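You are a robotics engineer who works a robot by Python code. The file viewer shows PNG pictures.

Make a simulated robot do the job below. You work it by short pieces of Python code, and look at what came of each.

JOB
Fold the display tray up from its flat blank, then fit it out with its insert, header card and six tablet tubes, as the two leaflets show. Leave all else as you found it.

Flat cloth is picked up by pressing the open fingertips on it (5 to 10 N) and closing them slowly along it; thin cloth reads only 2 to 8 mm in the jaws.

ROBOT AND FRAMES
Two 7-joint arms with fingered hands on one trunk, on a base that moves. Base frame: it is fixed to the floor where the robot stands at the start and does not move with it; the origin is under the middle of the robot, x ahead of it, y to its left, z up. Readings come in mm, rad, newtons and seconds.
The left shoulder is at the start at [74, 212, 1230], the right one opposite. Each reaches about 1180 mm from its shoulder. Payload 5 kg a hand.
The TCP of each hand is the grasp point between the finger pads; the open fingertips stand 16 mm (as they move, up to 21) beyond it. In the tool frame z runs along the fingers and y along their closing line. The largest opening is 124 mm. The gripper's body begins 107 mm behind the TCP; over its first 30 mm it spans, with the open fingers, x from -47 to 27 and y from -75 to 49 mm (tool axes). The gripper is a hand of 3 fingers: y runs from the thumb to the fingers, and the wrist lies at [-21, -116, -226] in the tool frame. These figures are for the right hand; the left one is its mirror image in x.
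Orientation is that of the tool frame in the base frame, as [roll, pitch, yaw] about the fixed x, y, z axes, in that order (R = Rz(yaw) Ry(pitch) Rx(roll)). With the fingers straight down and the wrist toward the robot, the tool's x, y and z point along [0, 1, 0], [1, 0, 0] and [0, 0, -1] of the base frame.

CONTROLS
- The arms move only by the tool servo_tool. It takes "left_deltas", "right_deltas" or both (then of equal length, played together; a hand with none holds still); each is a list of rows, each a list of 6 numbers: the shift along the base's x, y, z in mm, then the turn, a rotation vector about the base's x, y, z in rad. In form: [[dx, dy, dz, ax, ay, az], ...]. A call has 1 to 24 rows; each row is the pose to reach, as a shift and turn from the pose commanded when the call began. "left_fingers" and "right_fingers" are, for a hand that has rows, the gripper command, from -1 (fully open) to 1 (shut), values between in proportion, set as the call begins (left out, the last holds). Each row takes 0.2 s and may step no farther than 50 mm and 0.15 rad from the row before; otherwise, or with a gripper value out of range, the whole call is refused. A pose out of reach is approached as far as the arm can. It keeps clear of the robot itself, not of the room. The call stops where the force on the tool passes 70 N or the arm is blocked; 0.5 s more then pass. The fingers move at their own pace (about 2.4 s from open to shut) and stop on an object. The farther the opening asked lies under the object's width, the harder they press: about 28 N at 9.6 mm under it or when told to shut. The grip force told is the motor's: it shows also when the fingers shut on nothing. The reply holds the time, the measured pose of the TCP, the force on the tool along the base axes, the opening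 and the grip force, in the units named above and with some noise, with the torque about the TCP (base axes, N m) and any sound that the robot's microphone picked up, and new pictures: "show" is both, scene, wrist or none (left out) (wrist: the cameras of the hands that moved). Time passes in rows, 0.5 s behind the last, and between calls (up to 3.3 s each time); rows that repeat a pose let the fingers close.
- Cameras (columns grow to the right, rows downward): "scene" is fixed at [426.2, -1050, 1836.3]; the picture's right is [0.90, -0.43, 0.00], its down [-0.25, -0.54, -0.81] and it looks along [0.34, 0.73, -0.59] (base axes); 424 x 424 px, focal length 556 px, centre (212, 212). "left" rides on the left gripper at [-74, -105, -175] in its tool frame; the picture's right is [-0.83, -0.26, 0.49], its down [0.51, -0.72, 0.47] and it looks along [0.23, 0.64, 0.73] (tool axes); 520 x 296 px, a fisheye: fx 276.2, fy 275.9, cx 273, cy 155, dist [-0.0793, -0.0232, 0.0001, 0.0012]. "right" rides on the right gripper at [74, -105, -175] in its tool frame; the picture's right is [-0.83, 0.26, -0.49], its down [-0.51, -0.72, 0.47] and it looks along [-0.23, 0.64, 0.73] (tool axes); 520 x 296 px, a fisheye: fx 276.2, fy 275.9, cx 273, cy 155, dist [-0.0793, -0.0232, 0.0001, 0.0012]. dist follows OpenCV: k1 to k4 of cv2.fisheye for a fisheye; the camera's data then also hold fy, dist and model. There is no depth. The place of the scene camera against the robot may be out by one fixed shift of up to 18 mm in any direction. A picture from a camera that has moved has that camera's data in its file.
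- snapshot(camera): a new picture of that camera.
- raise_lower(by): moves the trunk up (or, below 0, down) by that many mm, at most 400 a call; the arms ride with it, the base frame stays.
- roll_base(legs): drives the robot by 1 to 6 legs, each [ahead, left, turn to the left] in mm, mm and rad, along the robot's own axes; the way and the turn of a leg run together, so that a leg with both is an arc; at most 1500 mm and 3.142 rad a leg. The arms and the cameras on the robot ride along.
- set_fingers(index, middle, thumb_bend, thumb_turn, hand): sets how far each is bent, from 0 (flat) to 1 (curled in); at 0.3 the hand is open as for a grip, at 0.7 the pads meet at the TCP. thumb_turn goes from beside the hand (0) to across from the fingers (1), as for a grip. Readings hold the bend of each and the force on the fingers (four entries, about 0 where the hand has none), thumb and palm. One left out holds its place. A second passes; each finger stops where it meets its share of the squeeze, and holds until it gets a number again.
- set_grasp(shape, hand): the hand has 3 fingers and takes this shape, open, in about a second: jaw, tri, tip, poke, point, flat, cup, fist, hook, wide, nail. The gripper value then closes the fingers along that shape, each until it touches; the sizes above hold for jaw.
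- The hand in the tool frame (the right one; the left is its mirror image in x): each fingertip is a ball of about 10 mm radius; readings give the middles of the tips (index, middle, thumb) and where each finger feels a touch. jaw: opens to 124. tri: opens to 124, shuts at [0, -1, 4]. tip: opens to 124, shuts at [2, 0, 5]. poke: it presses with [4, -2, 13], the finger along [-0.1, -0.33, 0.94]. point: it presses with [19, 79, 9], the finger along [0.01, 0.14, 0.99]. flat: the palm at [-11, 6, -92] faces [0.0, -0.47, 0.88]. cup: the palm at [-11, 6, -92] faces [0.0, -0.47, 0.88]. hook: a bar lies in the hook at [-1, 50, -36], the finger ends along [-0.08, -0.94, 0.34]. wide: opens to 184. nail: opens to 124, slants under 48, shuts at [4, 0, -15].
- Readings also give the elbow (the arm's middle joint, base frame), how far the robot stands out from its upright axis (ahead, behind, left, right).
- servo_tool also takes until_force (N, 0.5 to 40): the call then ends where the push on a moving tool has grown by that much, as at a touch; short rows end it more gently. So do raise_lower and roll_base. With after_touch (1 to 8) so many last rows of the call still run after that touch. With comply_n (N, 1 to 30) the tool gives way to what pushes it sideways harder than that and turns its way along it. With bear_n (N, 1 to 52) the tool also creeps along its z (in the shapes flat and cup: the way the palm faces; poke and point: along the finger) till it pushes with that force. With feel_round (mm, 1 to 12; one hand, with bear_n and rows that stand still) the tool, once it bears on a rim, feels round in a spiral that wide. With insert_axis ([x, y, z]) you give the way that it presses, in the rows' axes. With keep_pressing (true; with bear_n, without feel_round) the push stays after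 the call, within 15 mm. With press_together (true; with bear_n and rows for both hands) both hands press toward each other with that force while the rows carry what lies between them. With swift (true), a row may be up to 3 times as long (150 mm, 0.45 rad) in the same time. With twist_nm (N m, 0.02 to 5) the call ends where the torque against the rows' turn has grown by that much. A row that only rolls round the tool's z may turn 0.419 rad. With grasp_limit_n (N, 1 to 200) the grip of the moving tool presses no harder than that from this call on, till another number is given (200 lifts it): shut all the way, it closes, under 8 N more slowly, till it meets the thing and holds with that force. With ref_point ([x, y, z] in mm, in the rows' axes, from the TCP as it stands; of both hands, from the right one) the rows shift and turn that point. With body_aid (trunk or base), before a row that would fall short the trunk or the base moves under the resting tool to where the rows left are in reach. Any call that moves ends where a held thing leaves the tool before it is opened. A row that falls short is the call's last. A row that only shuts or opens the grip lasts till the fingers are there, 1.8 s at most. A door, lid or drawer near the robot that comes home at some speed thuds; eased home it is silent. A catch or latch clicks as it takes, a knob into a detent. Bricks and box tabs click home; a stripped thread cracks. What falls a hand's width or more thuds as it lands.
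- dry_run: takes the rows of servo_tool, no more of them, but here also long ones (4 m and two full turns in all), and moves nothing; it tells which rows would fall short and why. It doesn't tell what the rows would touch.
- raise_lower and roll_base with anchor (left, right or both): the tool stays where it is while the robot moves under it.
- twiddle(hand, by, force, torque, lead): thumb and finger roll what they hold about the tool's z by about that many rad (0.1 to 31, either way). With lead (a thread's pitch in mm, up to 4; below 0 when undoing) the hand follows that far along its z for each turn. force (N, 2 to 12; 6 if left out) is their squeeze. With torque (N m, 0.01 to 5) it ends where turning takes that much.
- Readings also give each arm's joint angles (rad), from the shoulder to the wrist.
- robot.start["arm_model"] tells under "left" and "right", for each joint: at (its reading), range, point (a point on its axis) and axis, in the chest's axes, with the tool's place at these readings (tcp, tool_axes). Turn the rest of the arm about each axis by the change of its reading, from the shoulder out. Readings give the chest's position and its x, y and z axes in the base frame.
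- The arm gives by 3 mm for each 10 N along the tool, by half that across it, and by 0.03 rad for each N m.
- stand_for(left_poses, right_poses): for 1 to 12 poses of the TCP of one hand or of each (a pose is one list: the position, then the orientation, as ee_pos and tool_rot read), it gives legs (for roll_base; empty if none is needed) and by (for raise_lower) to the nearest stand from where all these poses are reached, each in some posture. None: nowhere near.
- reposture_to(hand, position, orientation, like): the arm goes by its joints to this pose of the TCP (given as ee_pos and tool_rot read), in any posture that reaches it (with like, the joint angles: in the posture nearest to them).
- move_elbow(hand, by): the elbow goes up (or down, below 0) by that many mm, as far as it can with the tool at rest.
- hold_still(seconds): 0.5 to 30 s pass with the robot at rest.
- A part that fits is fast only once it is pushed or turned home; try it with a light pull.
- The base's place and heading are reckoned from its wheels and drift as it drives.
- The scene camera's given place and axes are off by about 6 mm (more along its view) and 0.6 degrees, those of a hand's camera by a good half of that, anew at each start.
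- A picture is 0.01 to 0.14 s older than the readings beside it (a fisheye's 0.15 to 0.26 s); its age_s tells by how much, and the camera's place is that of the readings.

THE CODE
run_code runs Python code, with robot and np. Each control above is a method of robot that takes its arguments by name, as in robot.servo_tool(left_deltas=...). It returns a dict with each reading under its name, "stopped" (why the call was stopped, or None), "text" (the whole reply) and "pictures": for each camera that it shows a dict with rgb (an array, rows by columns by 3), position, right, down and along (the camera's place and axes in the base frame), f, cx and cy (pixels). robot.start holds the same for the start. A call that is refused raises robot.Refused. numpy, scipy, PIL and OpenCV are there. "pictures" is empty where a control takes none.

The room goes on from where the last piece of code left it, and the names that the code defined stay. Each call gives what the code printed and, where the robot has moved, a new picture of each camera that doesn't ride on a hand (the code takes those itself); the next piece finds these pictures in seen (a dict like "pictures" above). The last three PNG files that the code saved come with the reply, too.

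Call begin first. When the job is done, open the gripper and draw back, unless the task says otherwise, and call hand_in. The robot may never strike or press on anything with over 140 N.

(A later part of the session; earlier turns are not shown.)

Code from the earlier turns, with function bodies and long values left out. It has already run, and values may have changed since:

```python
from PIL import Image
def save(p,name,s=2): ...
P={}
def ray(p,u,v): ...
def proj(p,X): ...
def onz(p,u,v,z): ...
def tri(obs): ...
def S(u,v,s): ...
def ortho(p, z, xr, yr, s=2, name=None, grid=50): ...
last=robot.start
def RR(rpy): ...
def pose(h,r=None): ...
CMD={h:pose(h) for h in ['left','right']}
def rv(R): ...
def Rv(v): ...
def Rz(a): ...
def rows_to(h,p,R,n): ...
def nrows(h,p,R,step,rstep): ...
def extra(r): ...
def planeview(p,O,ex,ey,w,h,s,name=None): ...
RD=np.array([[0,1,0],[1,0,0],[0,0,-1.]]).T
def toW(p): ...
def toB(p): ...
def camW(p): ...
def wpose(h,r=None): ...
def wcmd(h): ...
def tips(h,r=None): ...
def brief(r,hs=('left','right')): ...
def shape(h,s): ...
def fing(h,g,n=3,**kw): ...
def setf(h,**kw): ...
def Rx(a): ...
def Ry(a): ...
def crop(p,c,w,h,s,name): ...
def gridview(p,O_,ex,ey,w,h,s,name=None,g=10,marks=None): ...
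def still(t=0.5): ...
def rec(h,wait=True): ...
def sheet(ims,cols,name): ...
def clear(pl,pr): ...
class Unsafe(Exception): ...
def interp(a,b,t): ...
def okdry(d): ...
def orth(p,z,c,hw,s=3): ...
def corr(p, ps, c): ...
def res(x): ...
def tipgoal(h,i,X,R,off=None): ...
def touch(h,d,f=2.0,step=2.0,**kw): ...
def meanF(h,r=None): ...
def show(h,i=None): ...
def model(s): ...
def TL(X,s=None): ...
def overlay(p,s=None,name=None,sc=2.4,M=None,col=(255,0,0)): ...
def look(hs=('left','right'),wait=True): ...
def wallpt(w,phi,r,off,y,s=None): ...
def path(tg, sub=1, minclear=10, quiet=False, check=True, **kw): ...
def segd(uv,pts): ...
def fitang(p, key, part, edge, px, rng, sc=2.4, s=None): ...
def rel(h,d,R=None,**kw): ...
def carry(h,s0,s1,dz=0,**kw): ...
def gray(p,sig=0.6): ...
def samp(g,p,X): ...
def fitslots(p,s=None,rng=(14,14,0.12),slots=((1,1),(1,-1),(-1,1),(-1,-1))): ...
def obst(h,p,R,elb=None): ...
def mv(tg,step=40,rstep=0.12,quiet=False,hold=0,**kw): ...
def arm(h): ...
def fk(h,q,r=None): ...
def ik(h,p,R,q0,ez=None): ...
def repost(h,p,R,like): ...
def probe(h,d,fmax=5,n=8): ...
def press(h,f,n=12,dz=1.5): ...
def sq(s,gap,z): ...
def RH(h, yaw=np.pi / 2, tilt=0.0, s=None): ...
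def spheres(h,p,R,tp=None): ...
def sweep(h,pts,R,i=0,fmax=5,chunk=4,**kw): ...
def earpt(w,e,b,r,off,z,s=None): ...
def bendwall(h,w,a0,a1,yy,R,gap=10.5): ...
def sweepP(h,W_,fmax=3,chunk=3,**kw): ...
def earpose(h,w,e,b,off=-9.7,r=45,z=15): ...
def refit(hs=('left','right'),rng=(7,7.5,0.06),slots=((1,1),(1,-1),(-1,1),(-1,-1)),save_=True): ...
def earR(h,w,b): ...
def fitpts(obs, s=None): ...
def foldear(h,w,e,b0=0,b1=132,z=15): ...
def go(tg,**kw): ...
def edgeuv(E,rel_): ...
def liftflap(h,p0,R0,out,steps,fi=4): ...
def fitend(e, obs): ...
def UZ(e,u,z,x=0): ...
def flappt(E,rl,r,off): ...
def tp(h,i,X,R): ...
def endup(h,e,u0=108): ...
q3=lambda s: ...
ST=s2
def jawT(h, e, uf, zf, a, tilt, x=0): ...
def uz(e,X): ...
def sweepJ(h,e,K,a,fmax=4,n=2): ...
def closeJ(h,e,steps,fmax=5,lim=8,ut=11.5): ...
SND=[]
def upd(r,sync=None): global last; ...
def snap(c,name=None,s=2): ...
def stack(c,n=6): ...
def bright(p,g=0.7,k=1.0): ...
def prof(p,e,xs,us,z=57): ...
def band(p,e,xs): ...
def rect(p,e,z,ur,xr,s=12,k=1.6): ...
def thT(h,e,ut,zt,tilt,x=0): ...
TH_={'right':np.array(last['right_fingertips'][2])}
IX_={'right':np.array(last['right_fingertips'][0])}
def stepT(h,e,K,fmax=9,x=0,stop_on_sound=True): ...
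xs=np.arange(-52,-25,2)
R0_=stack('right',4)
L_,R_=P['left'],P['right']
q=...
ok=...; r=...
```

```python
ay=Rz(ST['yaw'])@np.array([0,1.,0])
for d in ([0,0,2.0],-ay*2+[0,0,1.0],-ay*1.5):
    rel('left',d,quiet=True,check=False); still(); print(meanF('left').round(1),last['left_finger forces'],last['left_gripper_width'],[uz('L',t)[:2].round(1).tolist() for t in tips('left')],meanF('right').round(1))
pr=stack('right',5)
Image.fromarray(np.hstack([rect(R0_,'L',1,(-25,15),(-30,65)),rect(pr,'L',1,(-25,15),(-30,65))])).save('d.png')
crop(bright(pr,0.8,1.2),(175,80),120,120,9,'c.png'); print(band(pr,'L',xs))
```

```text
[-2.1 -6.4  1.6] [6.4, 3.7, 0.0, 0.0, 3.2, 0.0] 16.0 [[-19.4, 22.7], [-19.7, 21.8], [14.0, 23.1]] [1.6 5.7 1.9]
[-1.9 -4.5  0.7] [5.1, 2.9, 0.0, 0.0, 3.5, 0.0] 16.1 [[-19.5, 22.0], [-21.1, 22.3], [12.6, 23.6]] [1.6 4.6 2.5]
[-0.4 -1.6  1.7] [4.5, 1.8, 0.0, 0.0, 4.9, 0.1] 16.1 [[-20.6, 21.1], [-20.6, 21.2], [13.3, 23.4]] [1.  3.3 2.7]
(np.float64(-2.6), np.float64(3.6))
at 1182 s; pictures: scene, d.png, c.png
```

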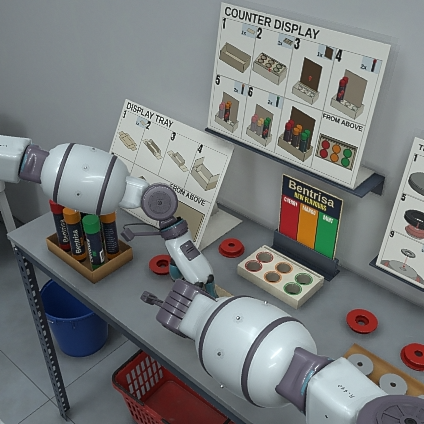

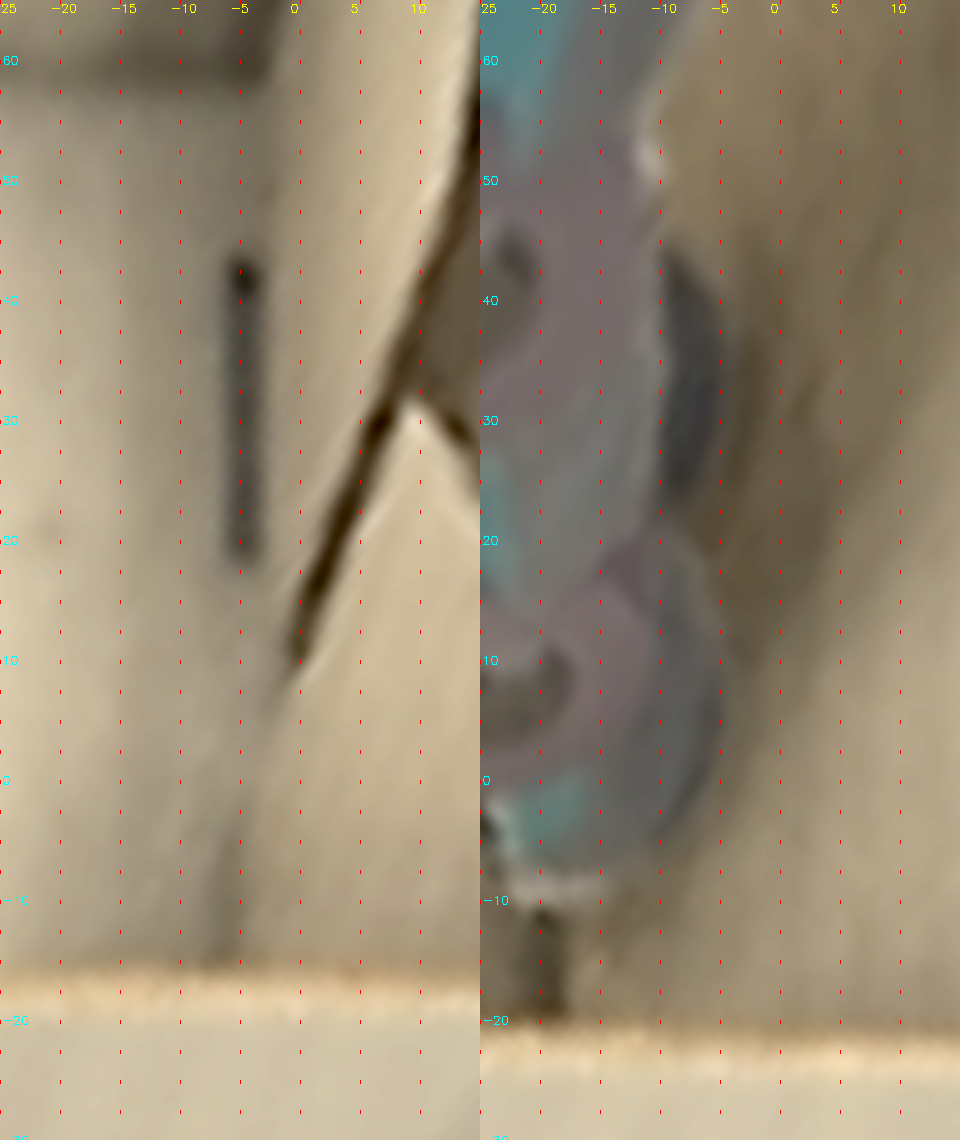

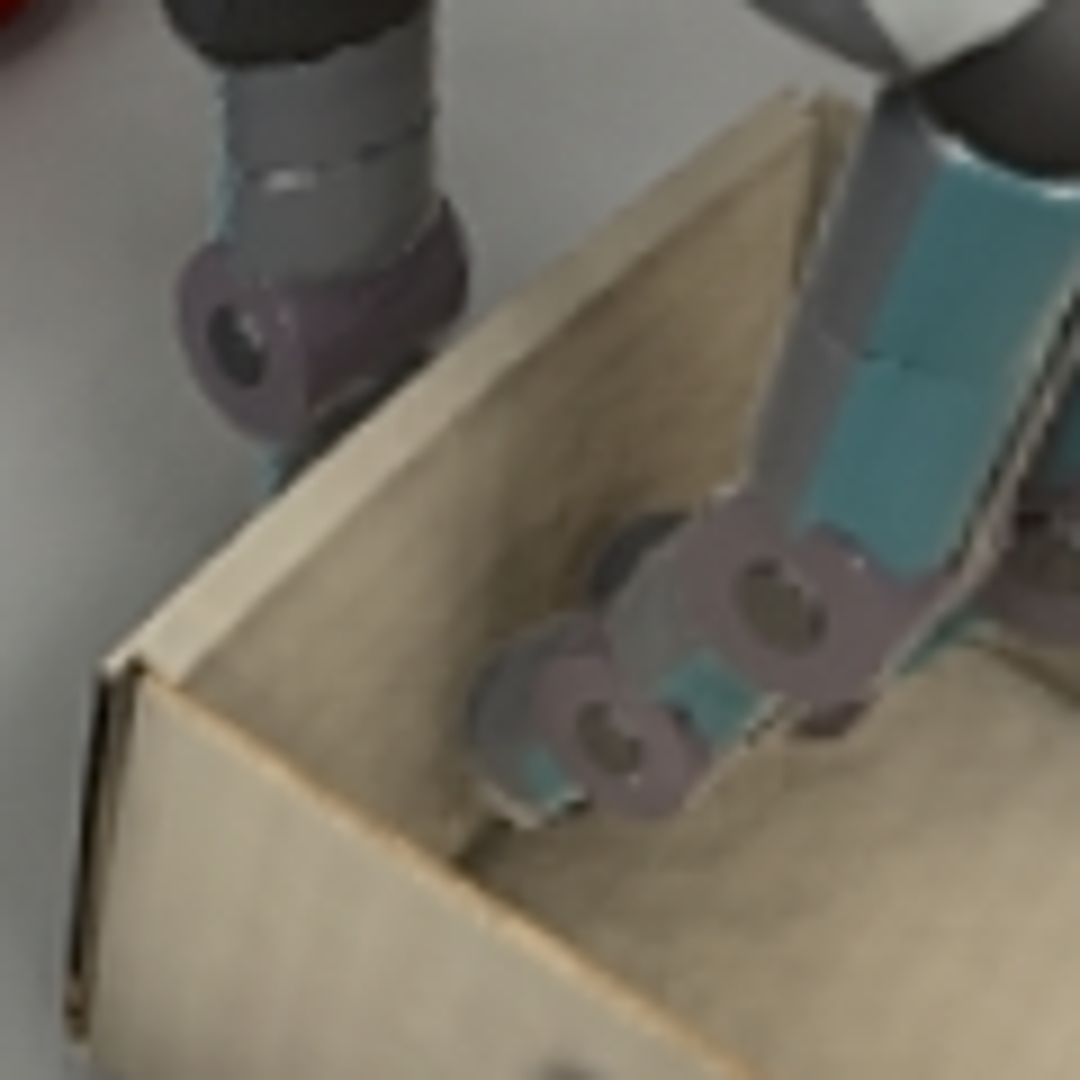

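```python
def rep(h,e):
    o='left' if h=='right' else 'right'
    print(meanF(h).round(1),last[h+'_finger forces'],'w',last[h+'_gripper_width'],[uz(e,t)[:2].round(1).tolist() for t in tips(h)],meanF(o).round(1))
def rollJ(h,e,dt,d=(0,0,0),**kw):
    p,R=wcmd(h); c=p+R@np.array(last[h+'_fingertips'][2]); ax_=R[:,0]
    dR=Rv(ax_*dt); 
    if (dR@R[:,1])[2]*np.sign(dt)<R[2,1]*np.sign(dt): dR=dR.T   # dt>0 lifts the finger side
    r=go({h:(c+dR@(p-c)+np.array(d,float),dR@R)},quiet=True,check=False,**kw); still(); rep(h,e); return r
rel('left',[0,0,1.5],quiet=True,check=False); still(); rep('left','L')
r=fing('left',1.0,n=3,grasp_limit_n=10); still(); rep('left','L')
for k in range(4):
    if last['left_gripper_width']<12 or SND[-1][1].startswith('heard') and SND[-1][0]>1180: break
    rollJ('left','L',0.04,(0,0,0.5))
pr=stack('right',3); crop(bright(pr,0.8,1.2),(175,80),120,120,9,'c.png'); print(band(pr,'L',xs))
```

```text
[-0.8 -2.7 -0.7] [4.4, 2.0, 0.1, 0.0, 3.7, 0.1] w 16.1 [[-20.8, 21.2], [-20.8, 21.3], [12.2, 23.5]] [0.3 2.8 3. ]
[-0.5 -2.3 -0.8] [5.8, 2.6, 0.0, 0.0, 6.1, 0.1] w 15.3 [[-19.8, 21.6], [-20.3, 21.9], [12.3, 24.9]] [1.  2.5 3.2]
[-0.1 -1.3 -1.1] [4.8, 2.5, 0.1, 0.0, 5.6, 0.0] w 15.1 [[-20.6, 25.1], [-21.2, 25.4], [10.8, 27.5]] [0.3 1.4 4.5]
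[-0.7 -1.1 -1.3] [4.3, 2.2, 0.0, 0.0, 5.9, 0.0] w 15.4 [[-16.9, 26.0], [-18.3, 26.1], [13.8, 26.8]] [0.1 1.7 4.6]
[-0.5 -1.3 -1.3] [5.3, 1.7, 0.0, 0.0, 5.6, 0.0] w 14.3 [[-18.8, 28.5], [-20.3, 28.6], [11.8, 28.2]] [-1.   0.8  4.7]
[ 0.2 -0.7 -1.6] [4.8, 1.7, 0.1, 0.1, 6.1, 0.0] w 14.0 [[-18.7, 28.8], [-20.1, 29.1], [11.2, 26.4]] [-0.2  0.9  4.6]
(np.float64(-0.7), np.float64(5.2))
at 1189 s; pictures: scene, c.png
```

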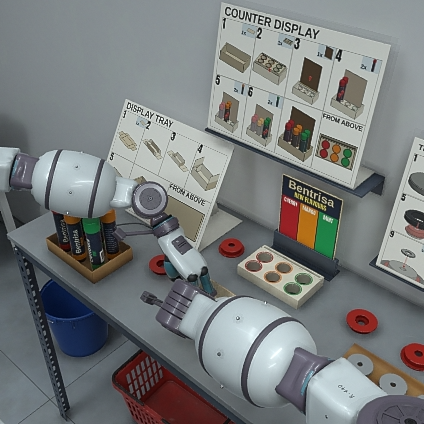

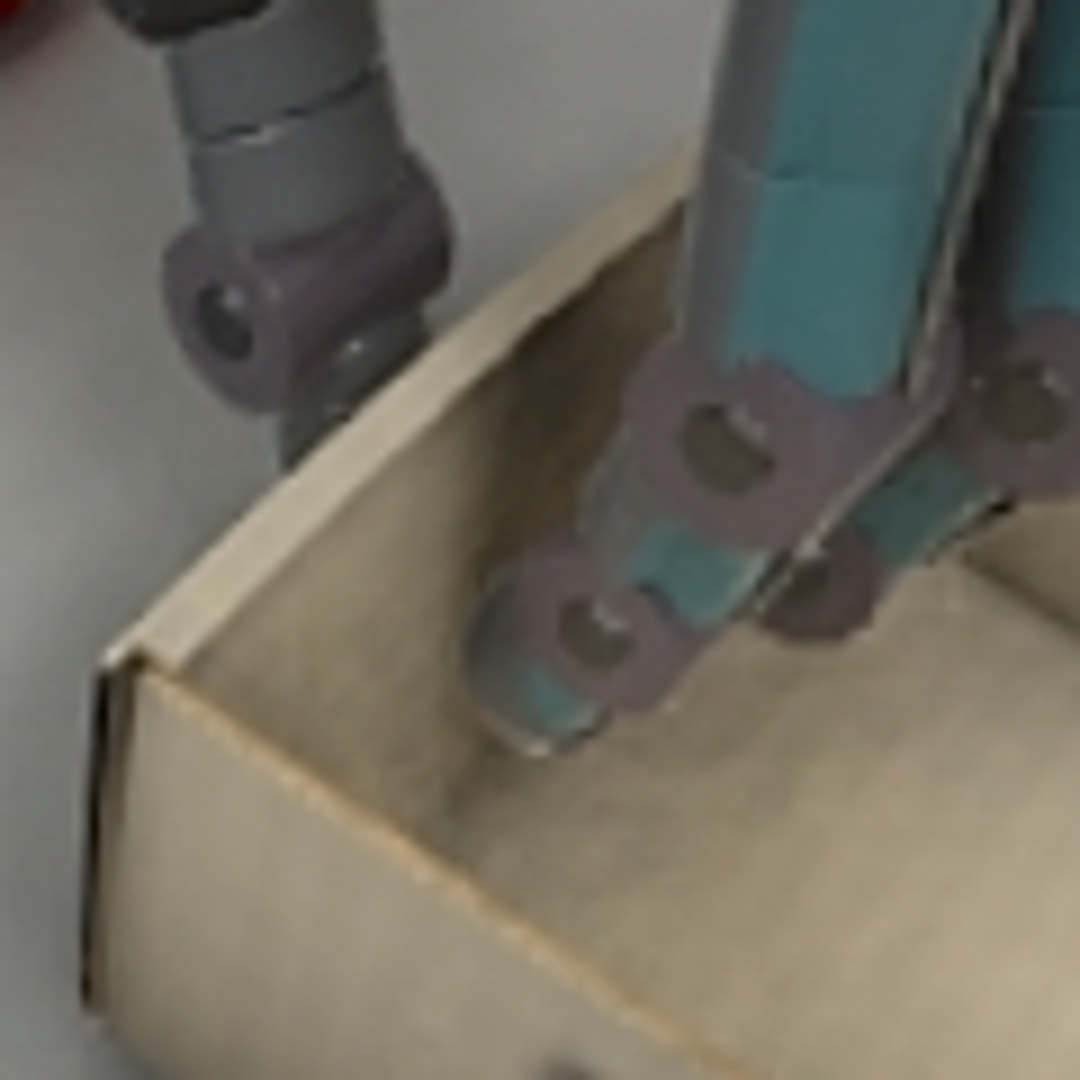

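```python
for k in range(2): rollJ('left','L',-0.06,(0,0,-1.5))
ok=closeJ('left','L',[(0.58,22,0),(0.58,15.5,0)],ut=14.5,fmax=6)
n0=len(SND)
T=jawT('left','L',-21,15.5,17.5,0); go({'left':T},quiet=True,check=False)
for f in (10,14,18,22):
    r=fing('left',1.0,n=4,grasp_limit_n=f); still(); print(f,end=' '); rep('left','L')
    if last['left_gripper_width']<11 or len(SND)>n0: break
    F=meanF('left')
    if abs(F@ay)>3: rel('left',ay*np.sign(F@ay)*1.2,quiet=True,check=False)
pr=stack('right',3); crop(bright(pr,0.8,1.2),(175,80),120,120,9,'c.png'); print(band(pr,'L',xs))
```

```text
[-0.2 -0.6 -1.3] [5.2, 1.6, 0.0, 0.0, 5.9, 0.0] w 13.9 [[-17.1, 27.2], [-18.4, 27.0], [11.5, 26.4]] [-0.   0.5  3.6]
[ 0.4 -0.   0.4] [5.9, 1.1, 0.0, 0.0, 7.1, 0.0] w 11.9 [[-17.2, 24.4], [-17.5, 24.6], [11.3, 25.2]] [1.4 0.2 3.4]
0.58 [[-26.8, 24.1], [-27.7, 22.2], [16.5, 24.2]] [-0.3 -0.8 -0.3] [0.1, 0.0, 0.1, 0.1, 0.0, 0.1] w 25.1 other [1.  0.4 3.5] 18.1
0.58 [[-25.8, 14.9], [-26.9, 14.4], [19.3, 15.5]] [ 0.4 -1.   0.5] [0.3, 0.2, 0.1, 0.0, 0.0, 0.0] w 23.8 other [-0.5  0.2  4.4] 17.7
10 [0.8 2.4 0.3] [4.8, 0.9, 0.0, 0.0, 8.0, 0.0] w 8.5 [[-16.0, 13.7], [-17.2, 15.4], [10.2, 15.7]] [-0.5 -0.6  4.3]
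(np.float64(-1.5), np.float64(3.9))
at 1196 s; pictures: scene, c.png
```

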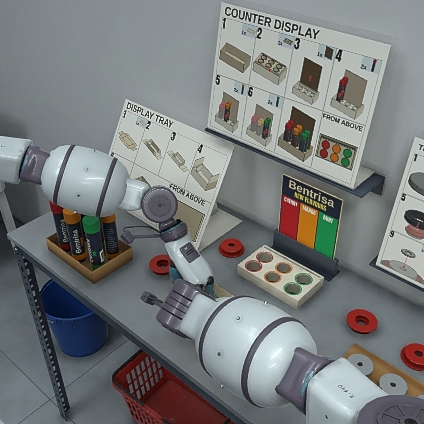

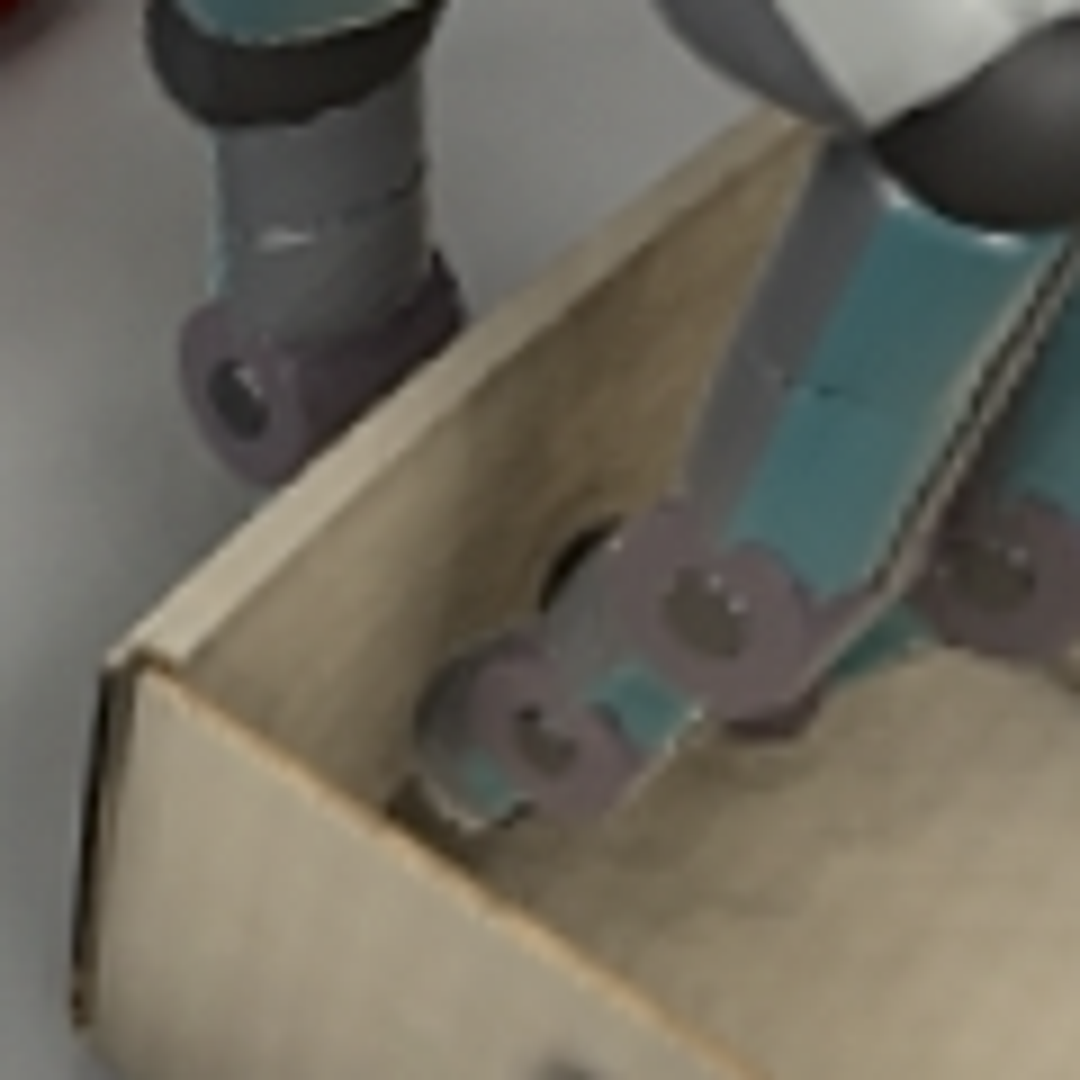

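```python
rel('left',ay*1.0,quiet=True,check=False)
for f in (11,14):
    r=fing('left',1.0,n=4,grasp_limit_n=f); still(); print(f,end=' '); rep('left','L')
    if len(SND)>n0: break
pr=stack('right',4); crop(bright(pr,0.8,1.2),(175,80),120,120,9,'c.png'); print(band(pr,'L',xs))
Image.fromarray(np.hstack([rect(R0_,'L',1,(-25,15),(-30,65)),rect(pr,'L',1,(-25,15),(-30,65))])).save('d.png')
```

```text
11 [ 1.1  2.8 -0.1] [4.7, 0.7, 0.0, 0.1, 8.2, 0.0] w 9.8 [[-14.5, 14.4], [-15.7, 14.8], [10.7, 15.9]] [-1.  -1.7  4.2]
14 [2.6 3.5 0.4] [6.8, 1.3, 0.0, 0.0, 11.7, 0.0] w 6.0 [[-12.0, 14.4], [-14.0, 15.1], [8.7, 15.8]] [-1.1 -2.5  4.3]
(np.float64(-3.1), np.float64(2.6))
at 1200 s; pictures: scene, c.png, d.png
```

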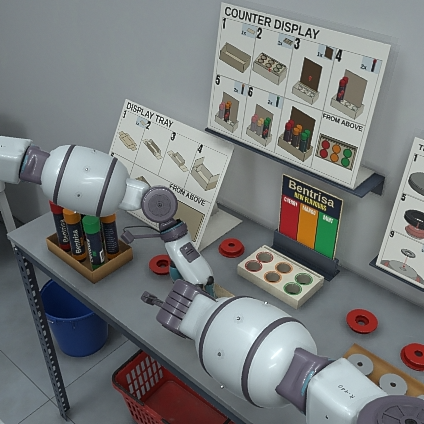

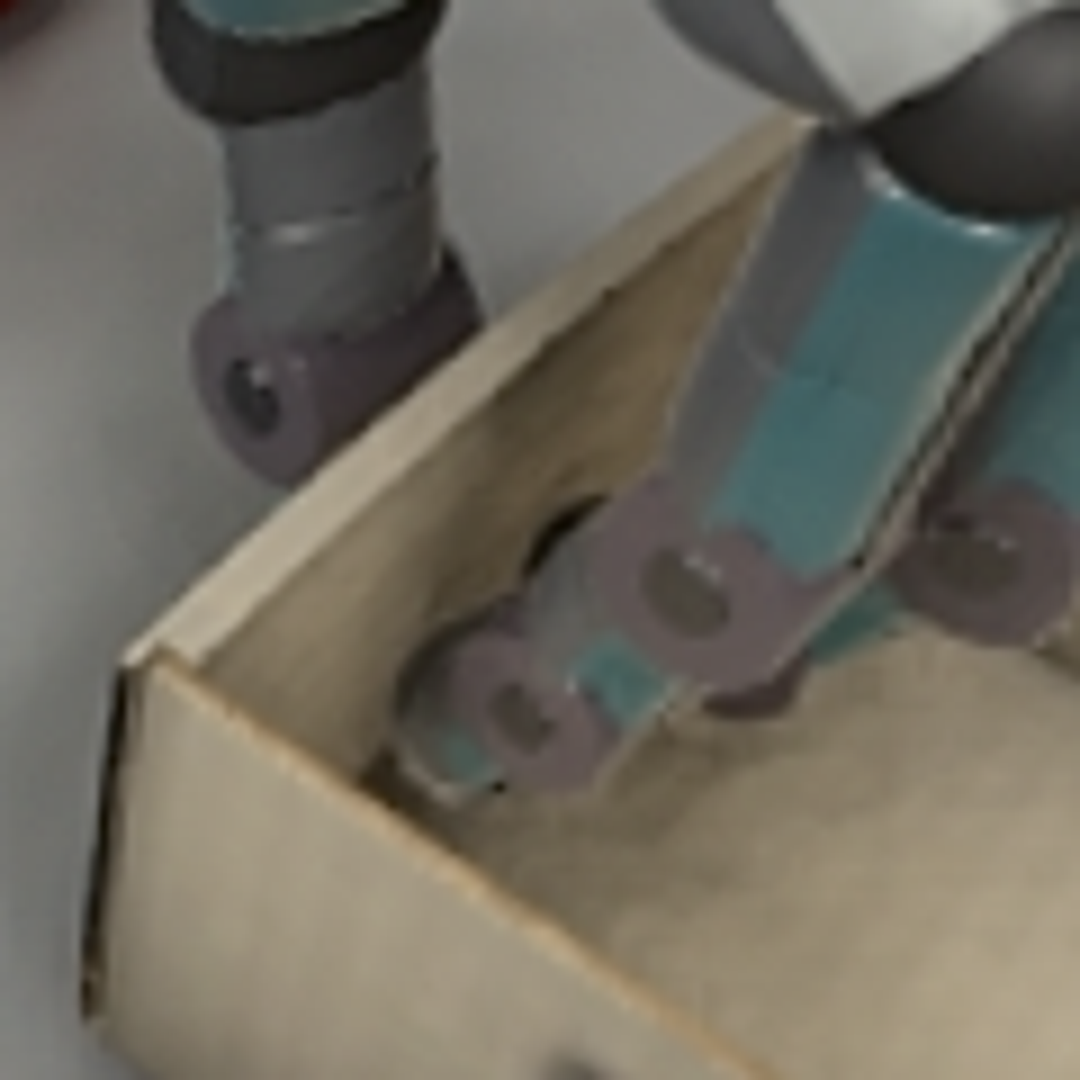

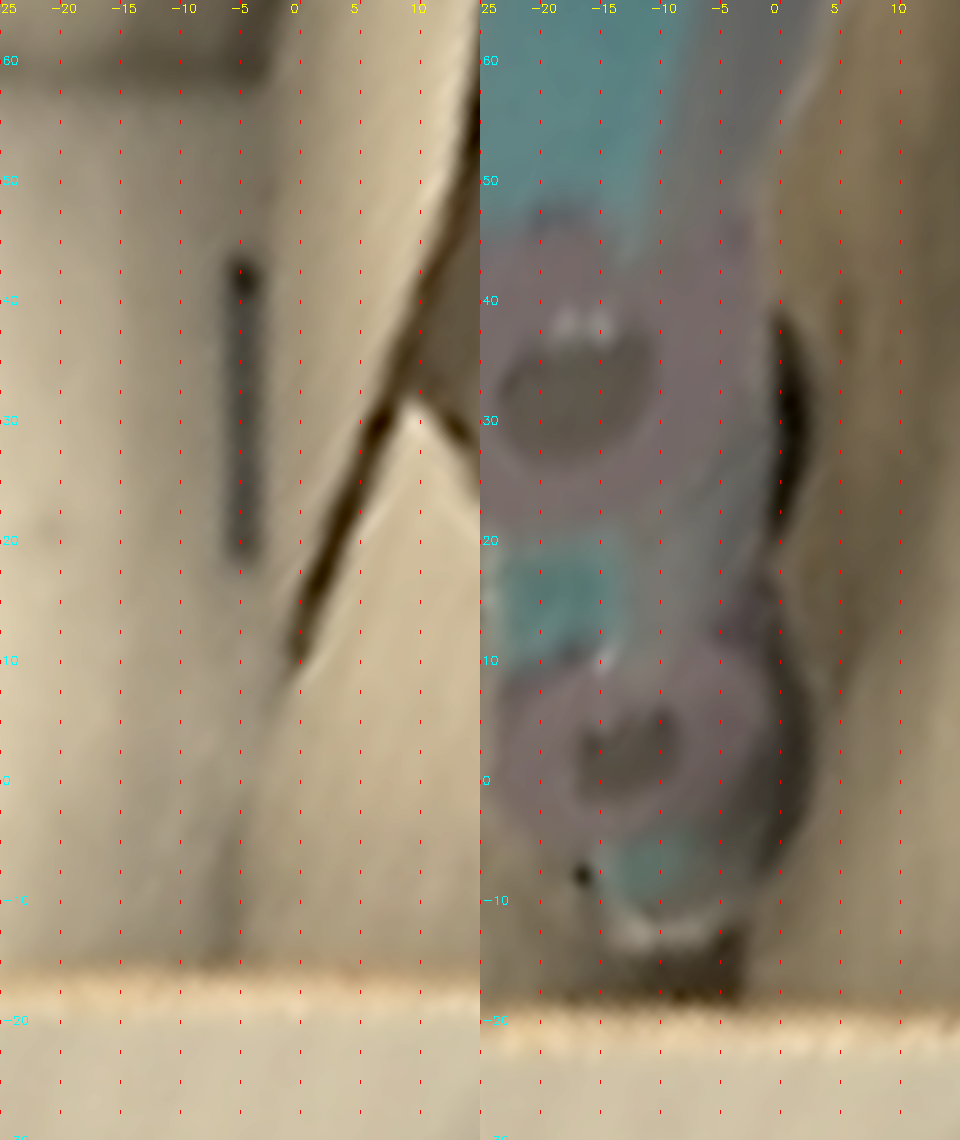

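```python
rel('left',ay*1.5,quiet=True,check=False)
ok=closeJ('left','L',[(0.7,16,0),(0.5,20,0)],ut=19,fmax=6); still(); rep('left','L')
p,R=wcmd('left'); r=go({'left':(p+[0,0,70],R)},step=7,quiet=True); rep('left','L')
rel('left',[0,0,45],step=12,quiet=True); shape('left','point'); still(1.5); print(last['left_fingertips'])
TH_['left']=np.array(last['left_fingertips'][2]); IX_['left']=np.array(last['left_fingertips'][0])
pr=stack('right',4); crop(bright(pr,0.8,1.2),(175,80),120,120,9,'c.png'); print(band(pr,'L',xs))
Image.fromarray(np.hstack([rect(R0_,'L',1,(-25,15),(-30,65)),rect(pr,'L',1,(-25,15),(-30,65))])).save('d.png'); overlay(snap('left'),name='left.png'); arm('left')
```

```text
0.7 [[-15.8, 15.5], [-16.9, 17.4], [20.7, 17.7]] [ 0.7 -1.2  0.4] [0.0, 0.1, 0.0, 0.0, 0.0, 0.1] w 18.3 other [0.9 1.1 4.6] 17.5
0.5 [[-28.0, 20.7], [-27.8, 19.5], [23.1, 21.3]] [0.8 1.1 0.4] [0.0, 0.0, 0.1, 0.1, 0.1, 0.1] w 31.8 other [0.  0.3 3.3] 18.0
[-0.   0.3 -0.2] [0.0, 0.0, 0.0, 0.0, 0.0, 0.0] w 31.8 [[-28.0, 20.7], [-27.8, 19.5], [23.1, 21.3]] [0.8 1.1 3.7]
[-0.1 -0.2  0.3] [0.0, 0.0, 0.1, 0.0, 0.0, 0.0] w 31.8 [[-29.3, 90.9], [-29.1, 89.5], [21.9, 91.8]] [-0.3 -0.2  4.6]
[[-18.9, 76.8, 0.1], [14.3, -8.7, -69.2], [-23.9, 37.8, -31.9]]
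(np.float64(-3.2), np.float64(2.5))
left [2.222, 0.778, -1.874, 1.696, 2.19, -0.929, -0.909] [-305.  535. 1305.] (163.31737610251463, 'fore190', 'tubes')
at 1209 s; pictures: scene, c.png, d.png, left.png
```

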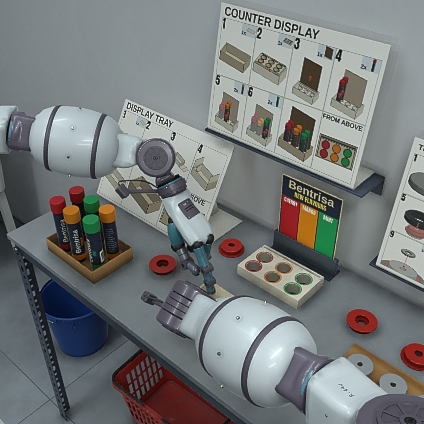

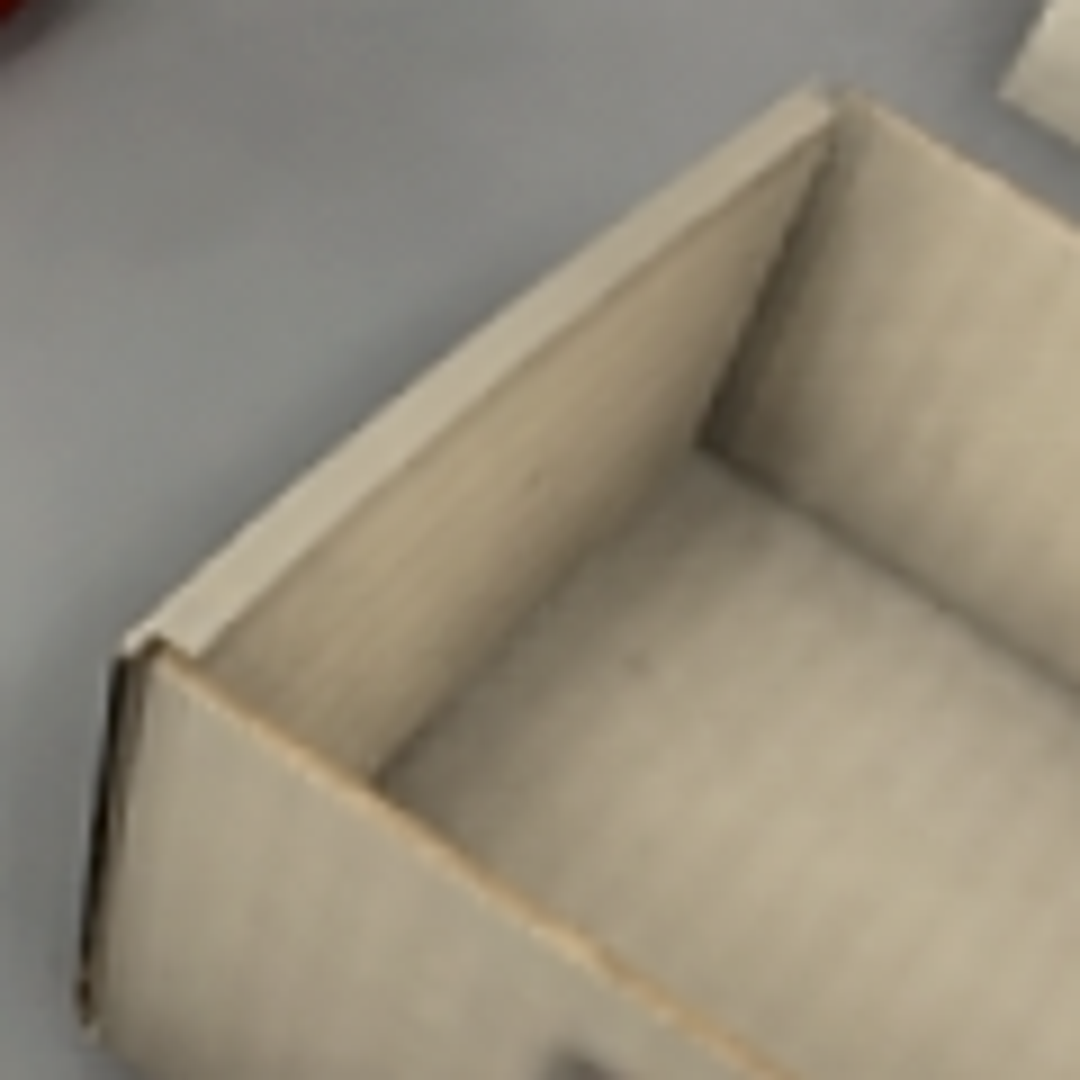

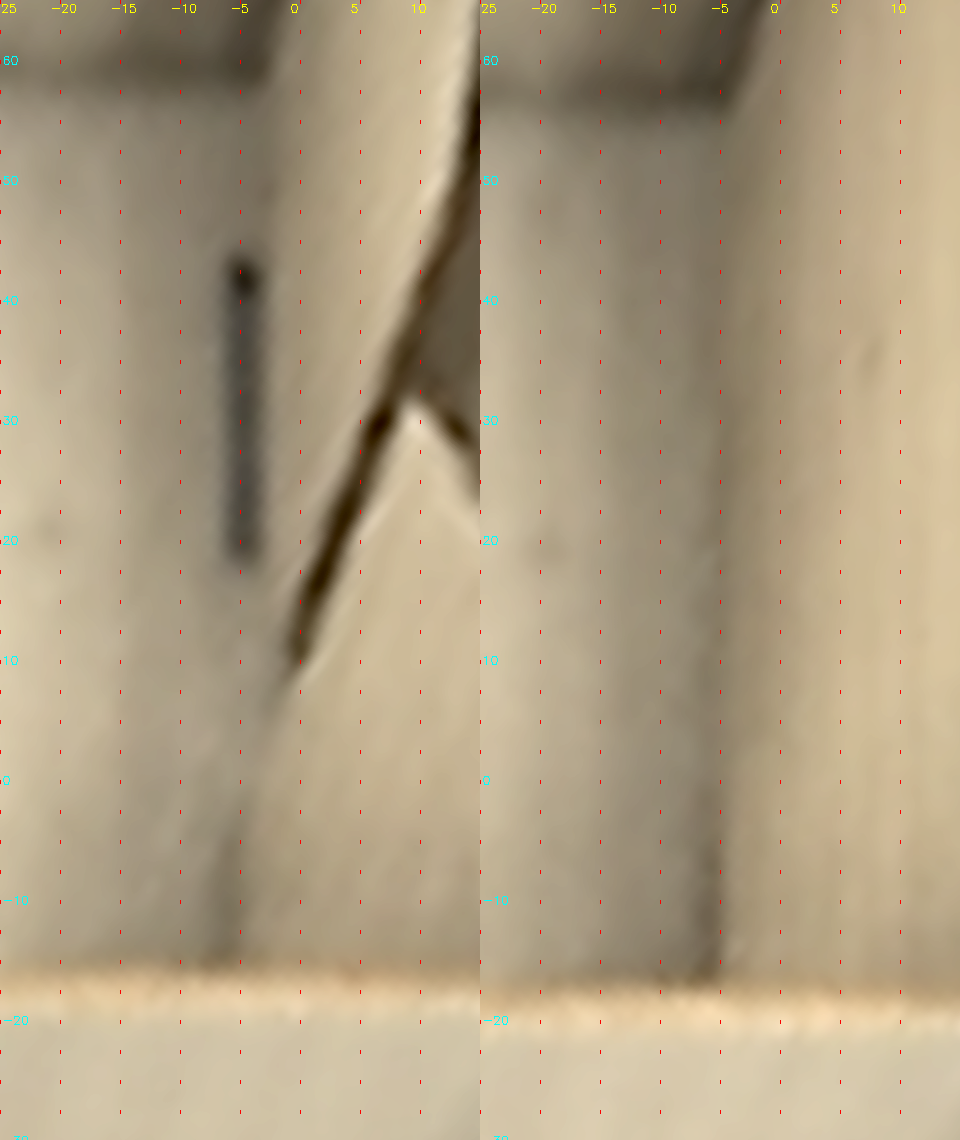

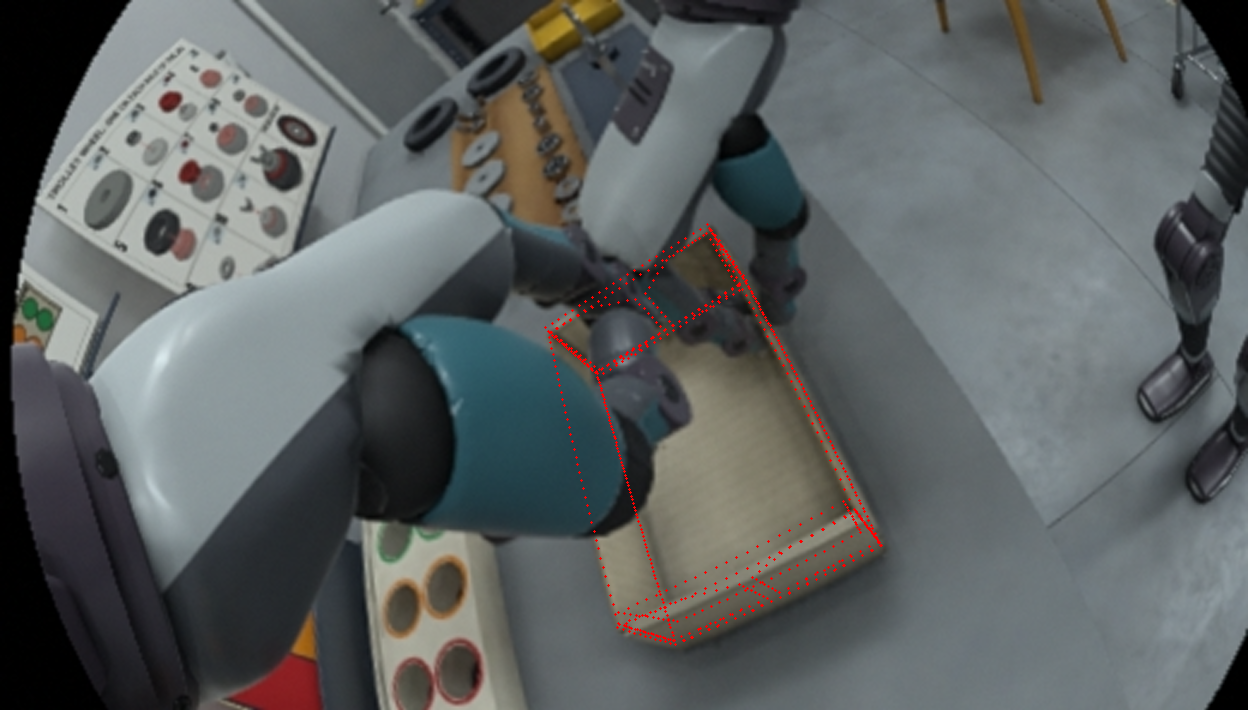

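```python
go({'left':thT('left','L',-2.5,130,0.2)},quiet=True,step=10)
go({'left':thT('left','L',-2.5,90,0.2)},quiet=True,step=8)
go({'left':thT('left','L',-2.5,74,0.2)},quiet=True,step=4)
stepT('left','L',[(-2.5,z,0.2) for z in (71,69,67,65,63,61)],fmax=15)
pr=stack('right',3); crop(bright(pr,0.8,1.2),(175,80),120,120,9,'c.png'); print(band(pr,'L',xs))
```

```text
(-2.5, 71, 0.2) [[-35.0, 30.9], [-3.2, 70.0]] [-0.3  0.3 -0.2] [0.0, 0.1, 0.0, 0.0, 0.0, 0.0] [] [0.5 0.6 2.3]
(-2.5, 69, 0.2) [[-36.0, 29.1], [-4.2, 68.2]] [0.  0.  0.2] [0.0, 0.1, 0.0, 0.0, 0.1, 0.1] [] [0.7 0.  2. ]
  [msg] 1216.7 heard: click, click
  >> heard: click, click
(-2.5, 67, 0.2) [[-34.0, 27.3], [-2.2, 66.8]] [-0.7 -0.2  1.8] [0.0, 0.0, 0.0, 0.0, 2.0, 0.0] [None, None, [-2.6, 56.9, 3.4]] [1.  0.7 1.7]
SOUND
(np.float64(-4.1), np.float64(1.8))
at 1217 s; pictures: scene, c.png
```

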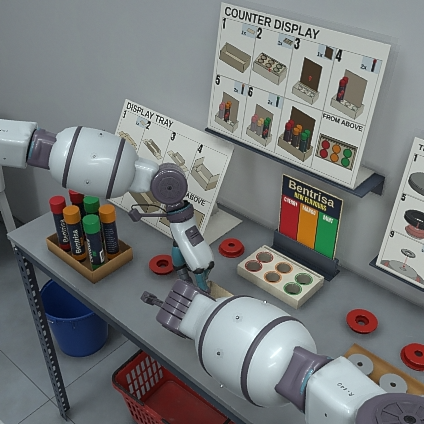

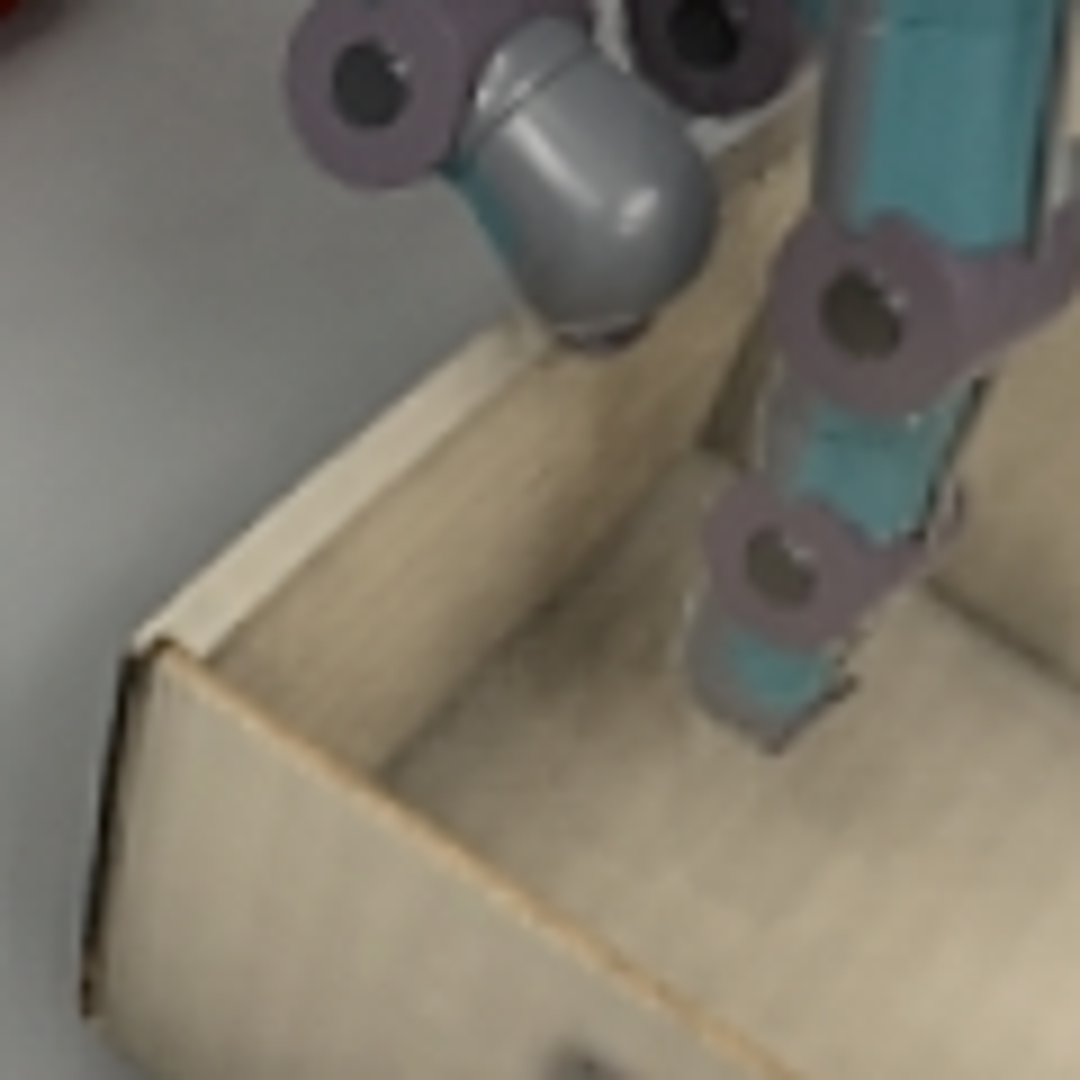

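```python
go({'left':thT('left','L',-2.5,80,0.2)},quiet=True,step=4)
go({'left':thT('left','L',40,220,0.1)},quiet=True,step=15)
shape('left','jaw'); fing('left',0.3,n=5)
rel('right',[0,0,0.7],quiet=True,check=False); fing('right',0.3,n=6)
rel('right',[0,0,130],quiet=True,step=12); still()
ST.update(L=90,R=90,L1=90,L2=90,R1=90,R2=90,N=90,F=90)
look()
```

```text
at 1231 s; pictures: scene, left.png, right.png
```

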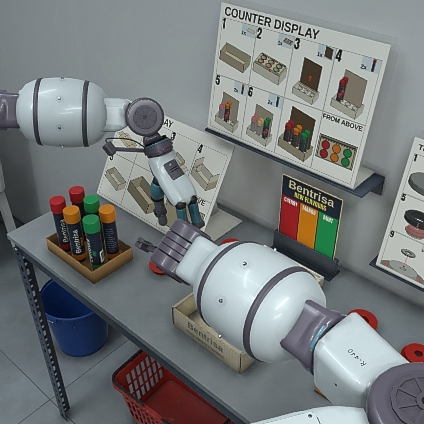

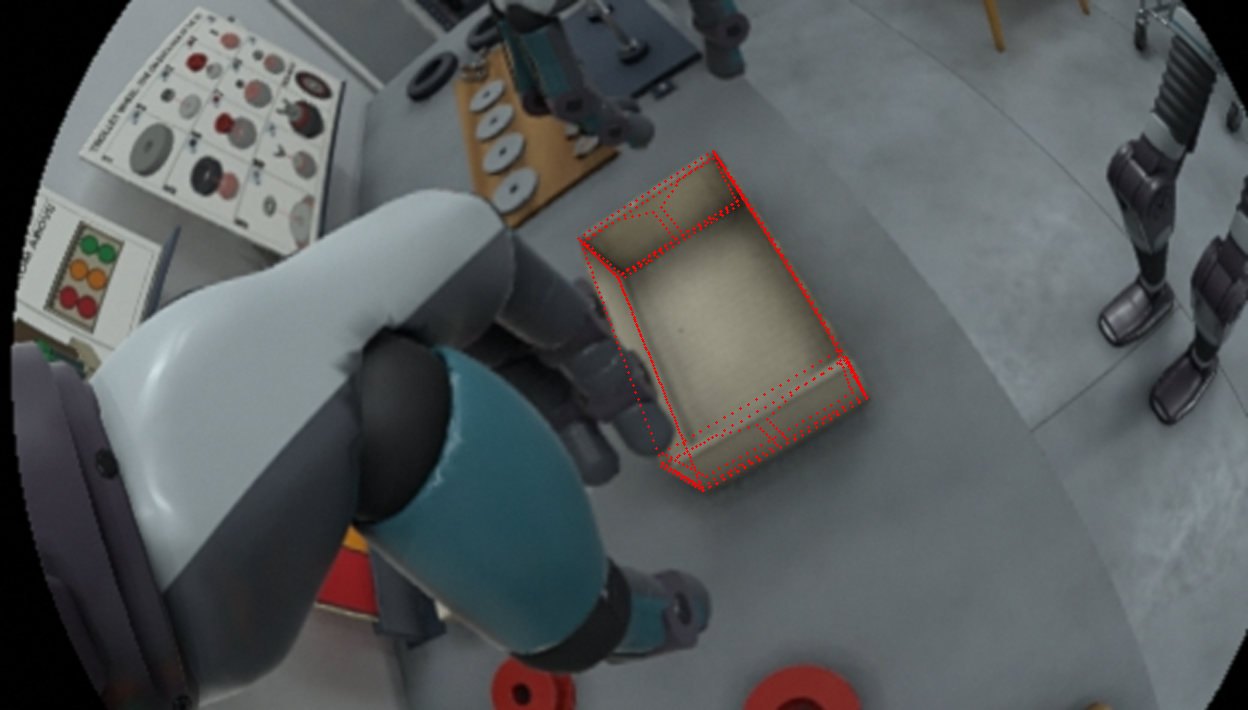

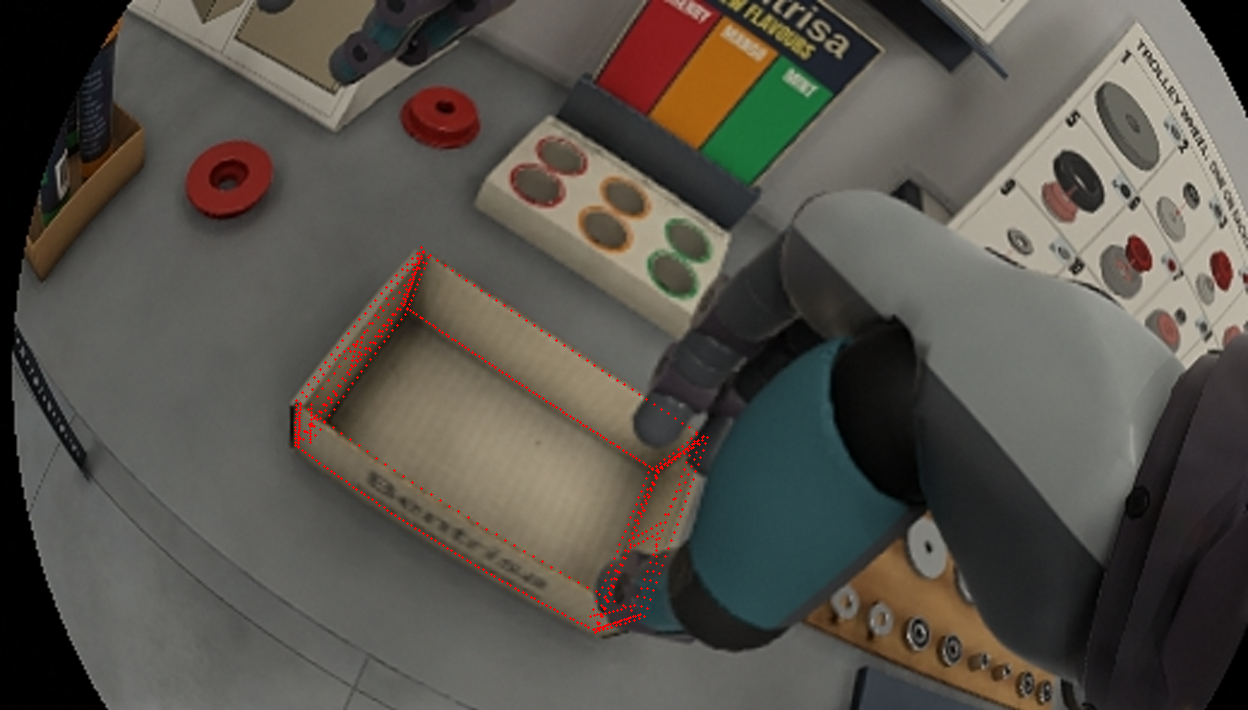

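```python
go({'left':(np.array([-60,330,1130.]),Rz(-1.2)@RD)},quiet=True,step=20); arm('left')
Rv1=Rz(0.0)@Ry(-0.35)@RD
T=(np.array([60,-30,1190.]),Rv1); print(obst('right',*T),clear(wcmd('left'),T))
go({'right':(np.array([-40,-30,1130.]),Rv1)},quiet=True,step=20)
go({'right':T},quiet=True,step=20); arm('right'); still()
pr=stack('right',6); save(pr,'right.png',2.4); print(pr['position'],pr['along'])
```

```text
left [2.337, 1.196, -1.766, 1.775, 2.107, -1.129, -0.698] [-473.  657. 1315.] (94.5, 'tip2', 'tubes')
(124.62114497469571, 'mid0', 'shelf') (np.float64(218.26525117015836), 'mcp1', 'cam')
right [2.243, 0.66, -1.613, 1.95, 0.801, -1.347, 1.393] [-286. -463. 1347.] (124.62114497469574, 'mid0', 'shelf')
Traceback (most recent call last):
  File "code130", line 6, in <module>
    pr=stack('right',6); save(pr,'right.png',2.4); print(pr['position'],pr['along'])
                         ~~~~^^^^^^^^^^^^^^^^^^^^
  File "code1", line 7, in save
    im=Image.fromarray(p['rgb']); im=im.resize((im.width*s,im.height*s),Image.LANCZOS); im.save(name)
                                     ~~~~~~~~~^^^^^^^^^^^^^^^^^^^^^^^^^^^^^^^^^^^^^^^^
TypeError: 'float' object cannot be interpreted as an integer
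at 1237 s; pictures: scene
```

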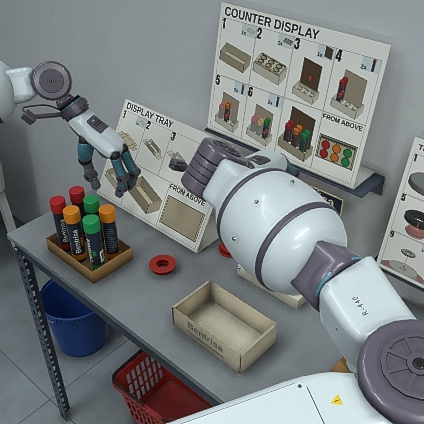

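```python
save(pr,'right.png',3); print(pr['position'],pr['along'])
```

```text
[-104.77635882   43.85543943 1319.75826463] [ 0.85005858 -0.23380531 -0.47179461]
at 1237 s; pictures: right.png
```

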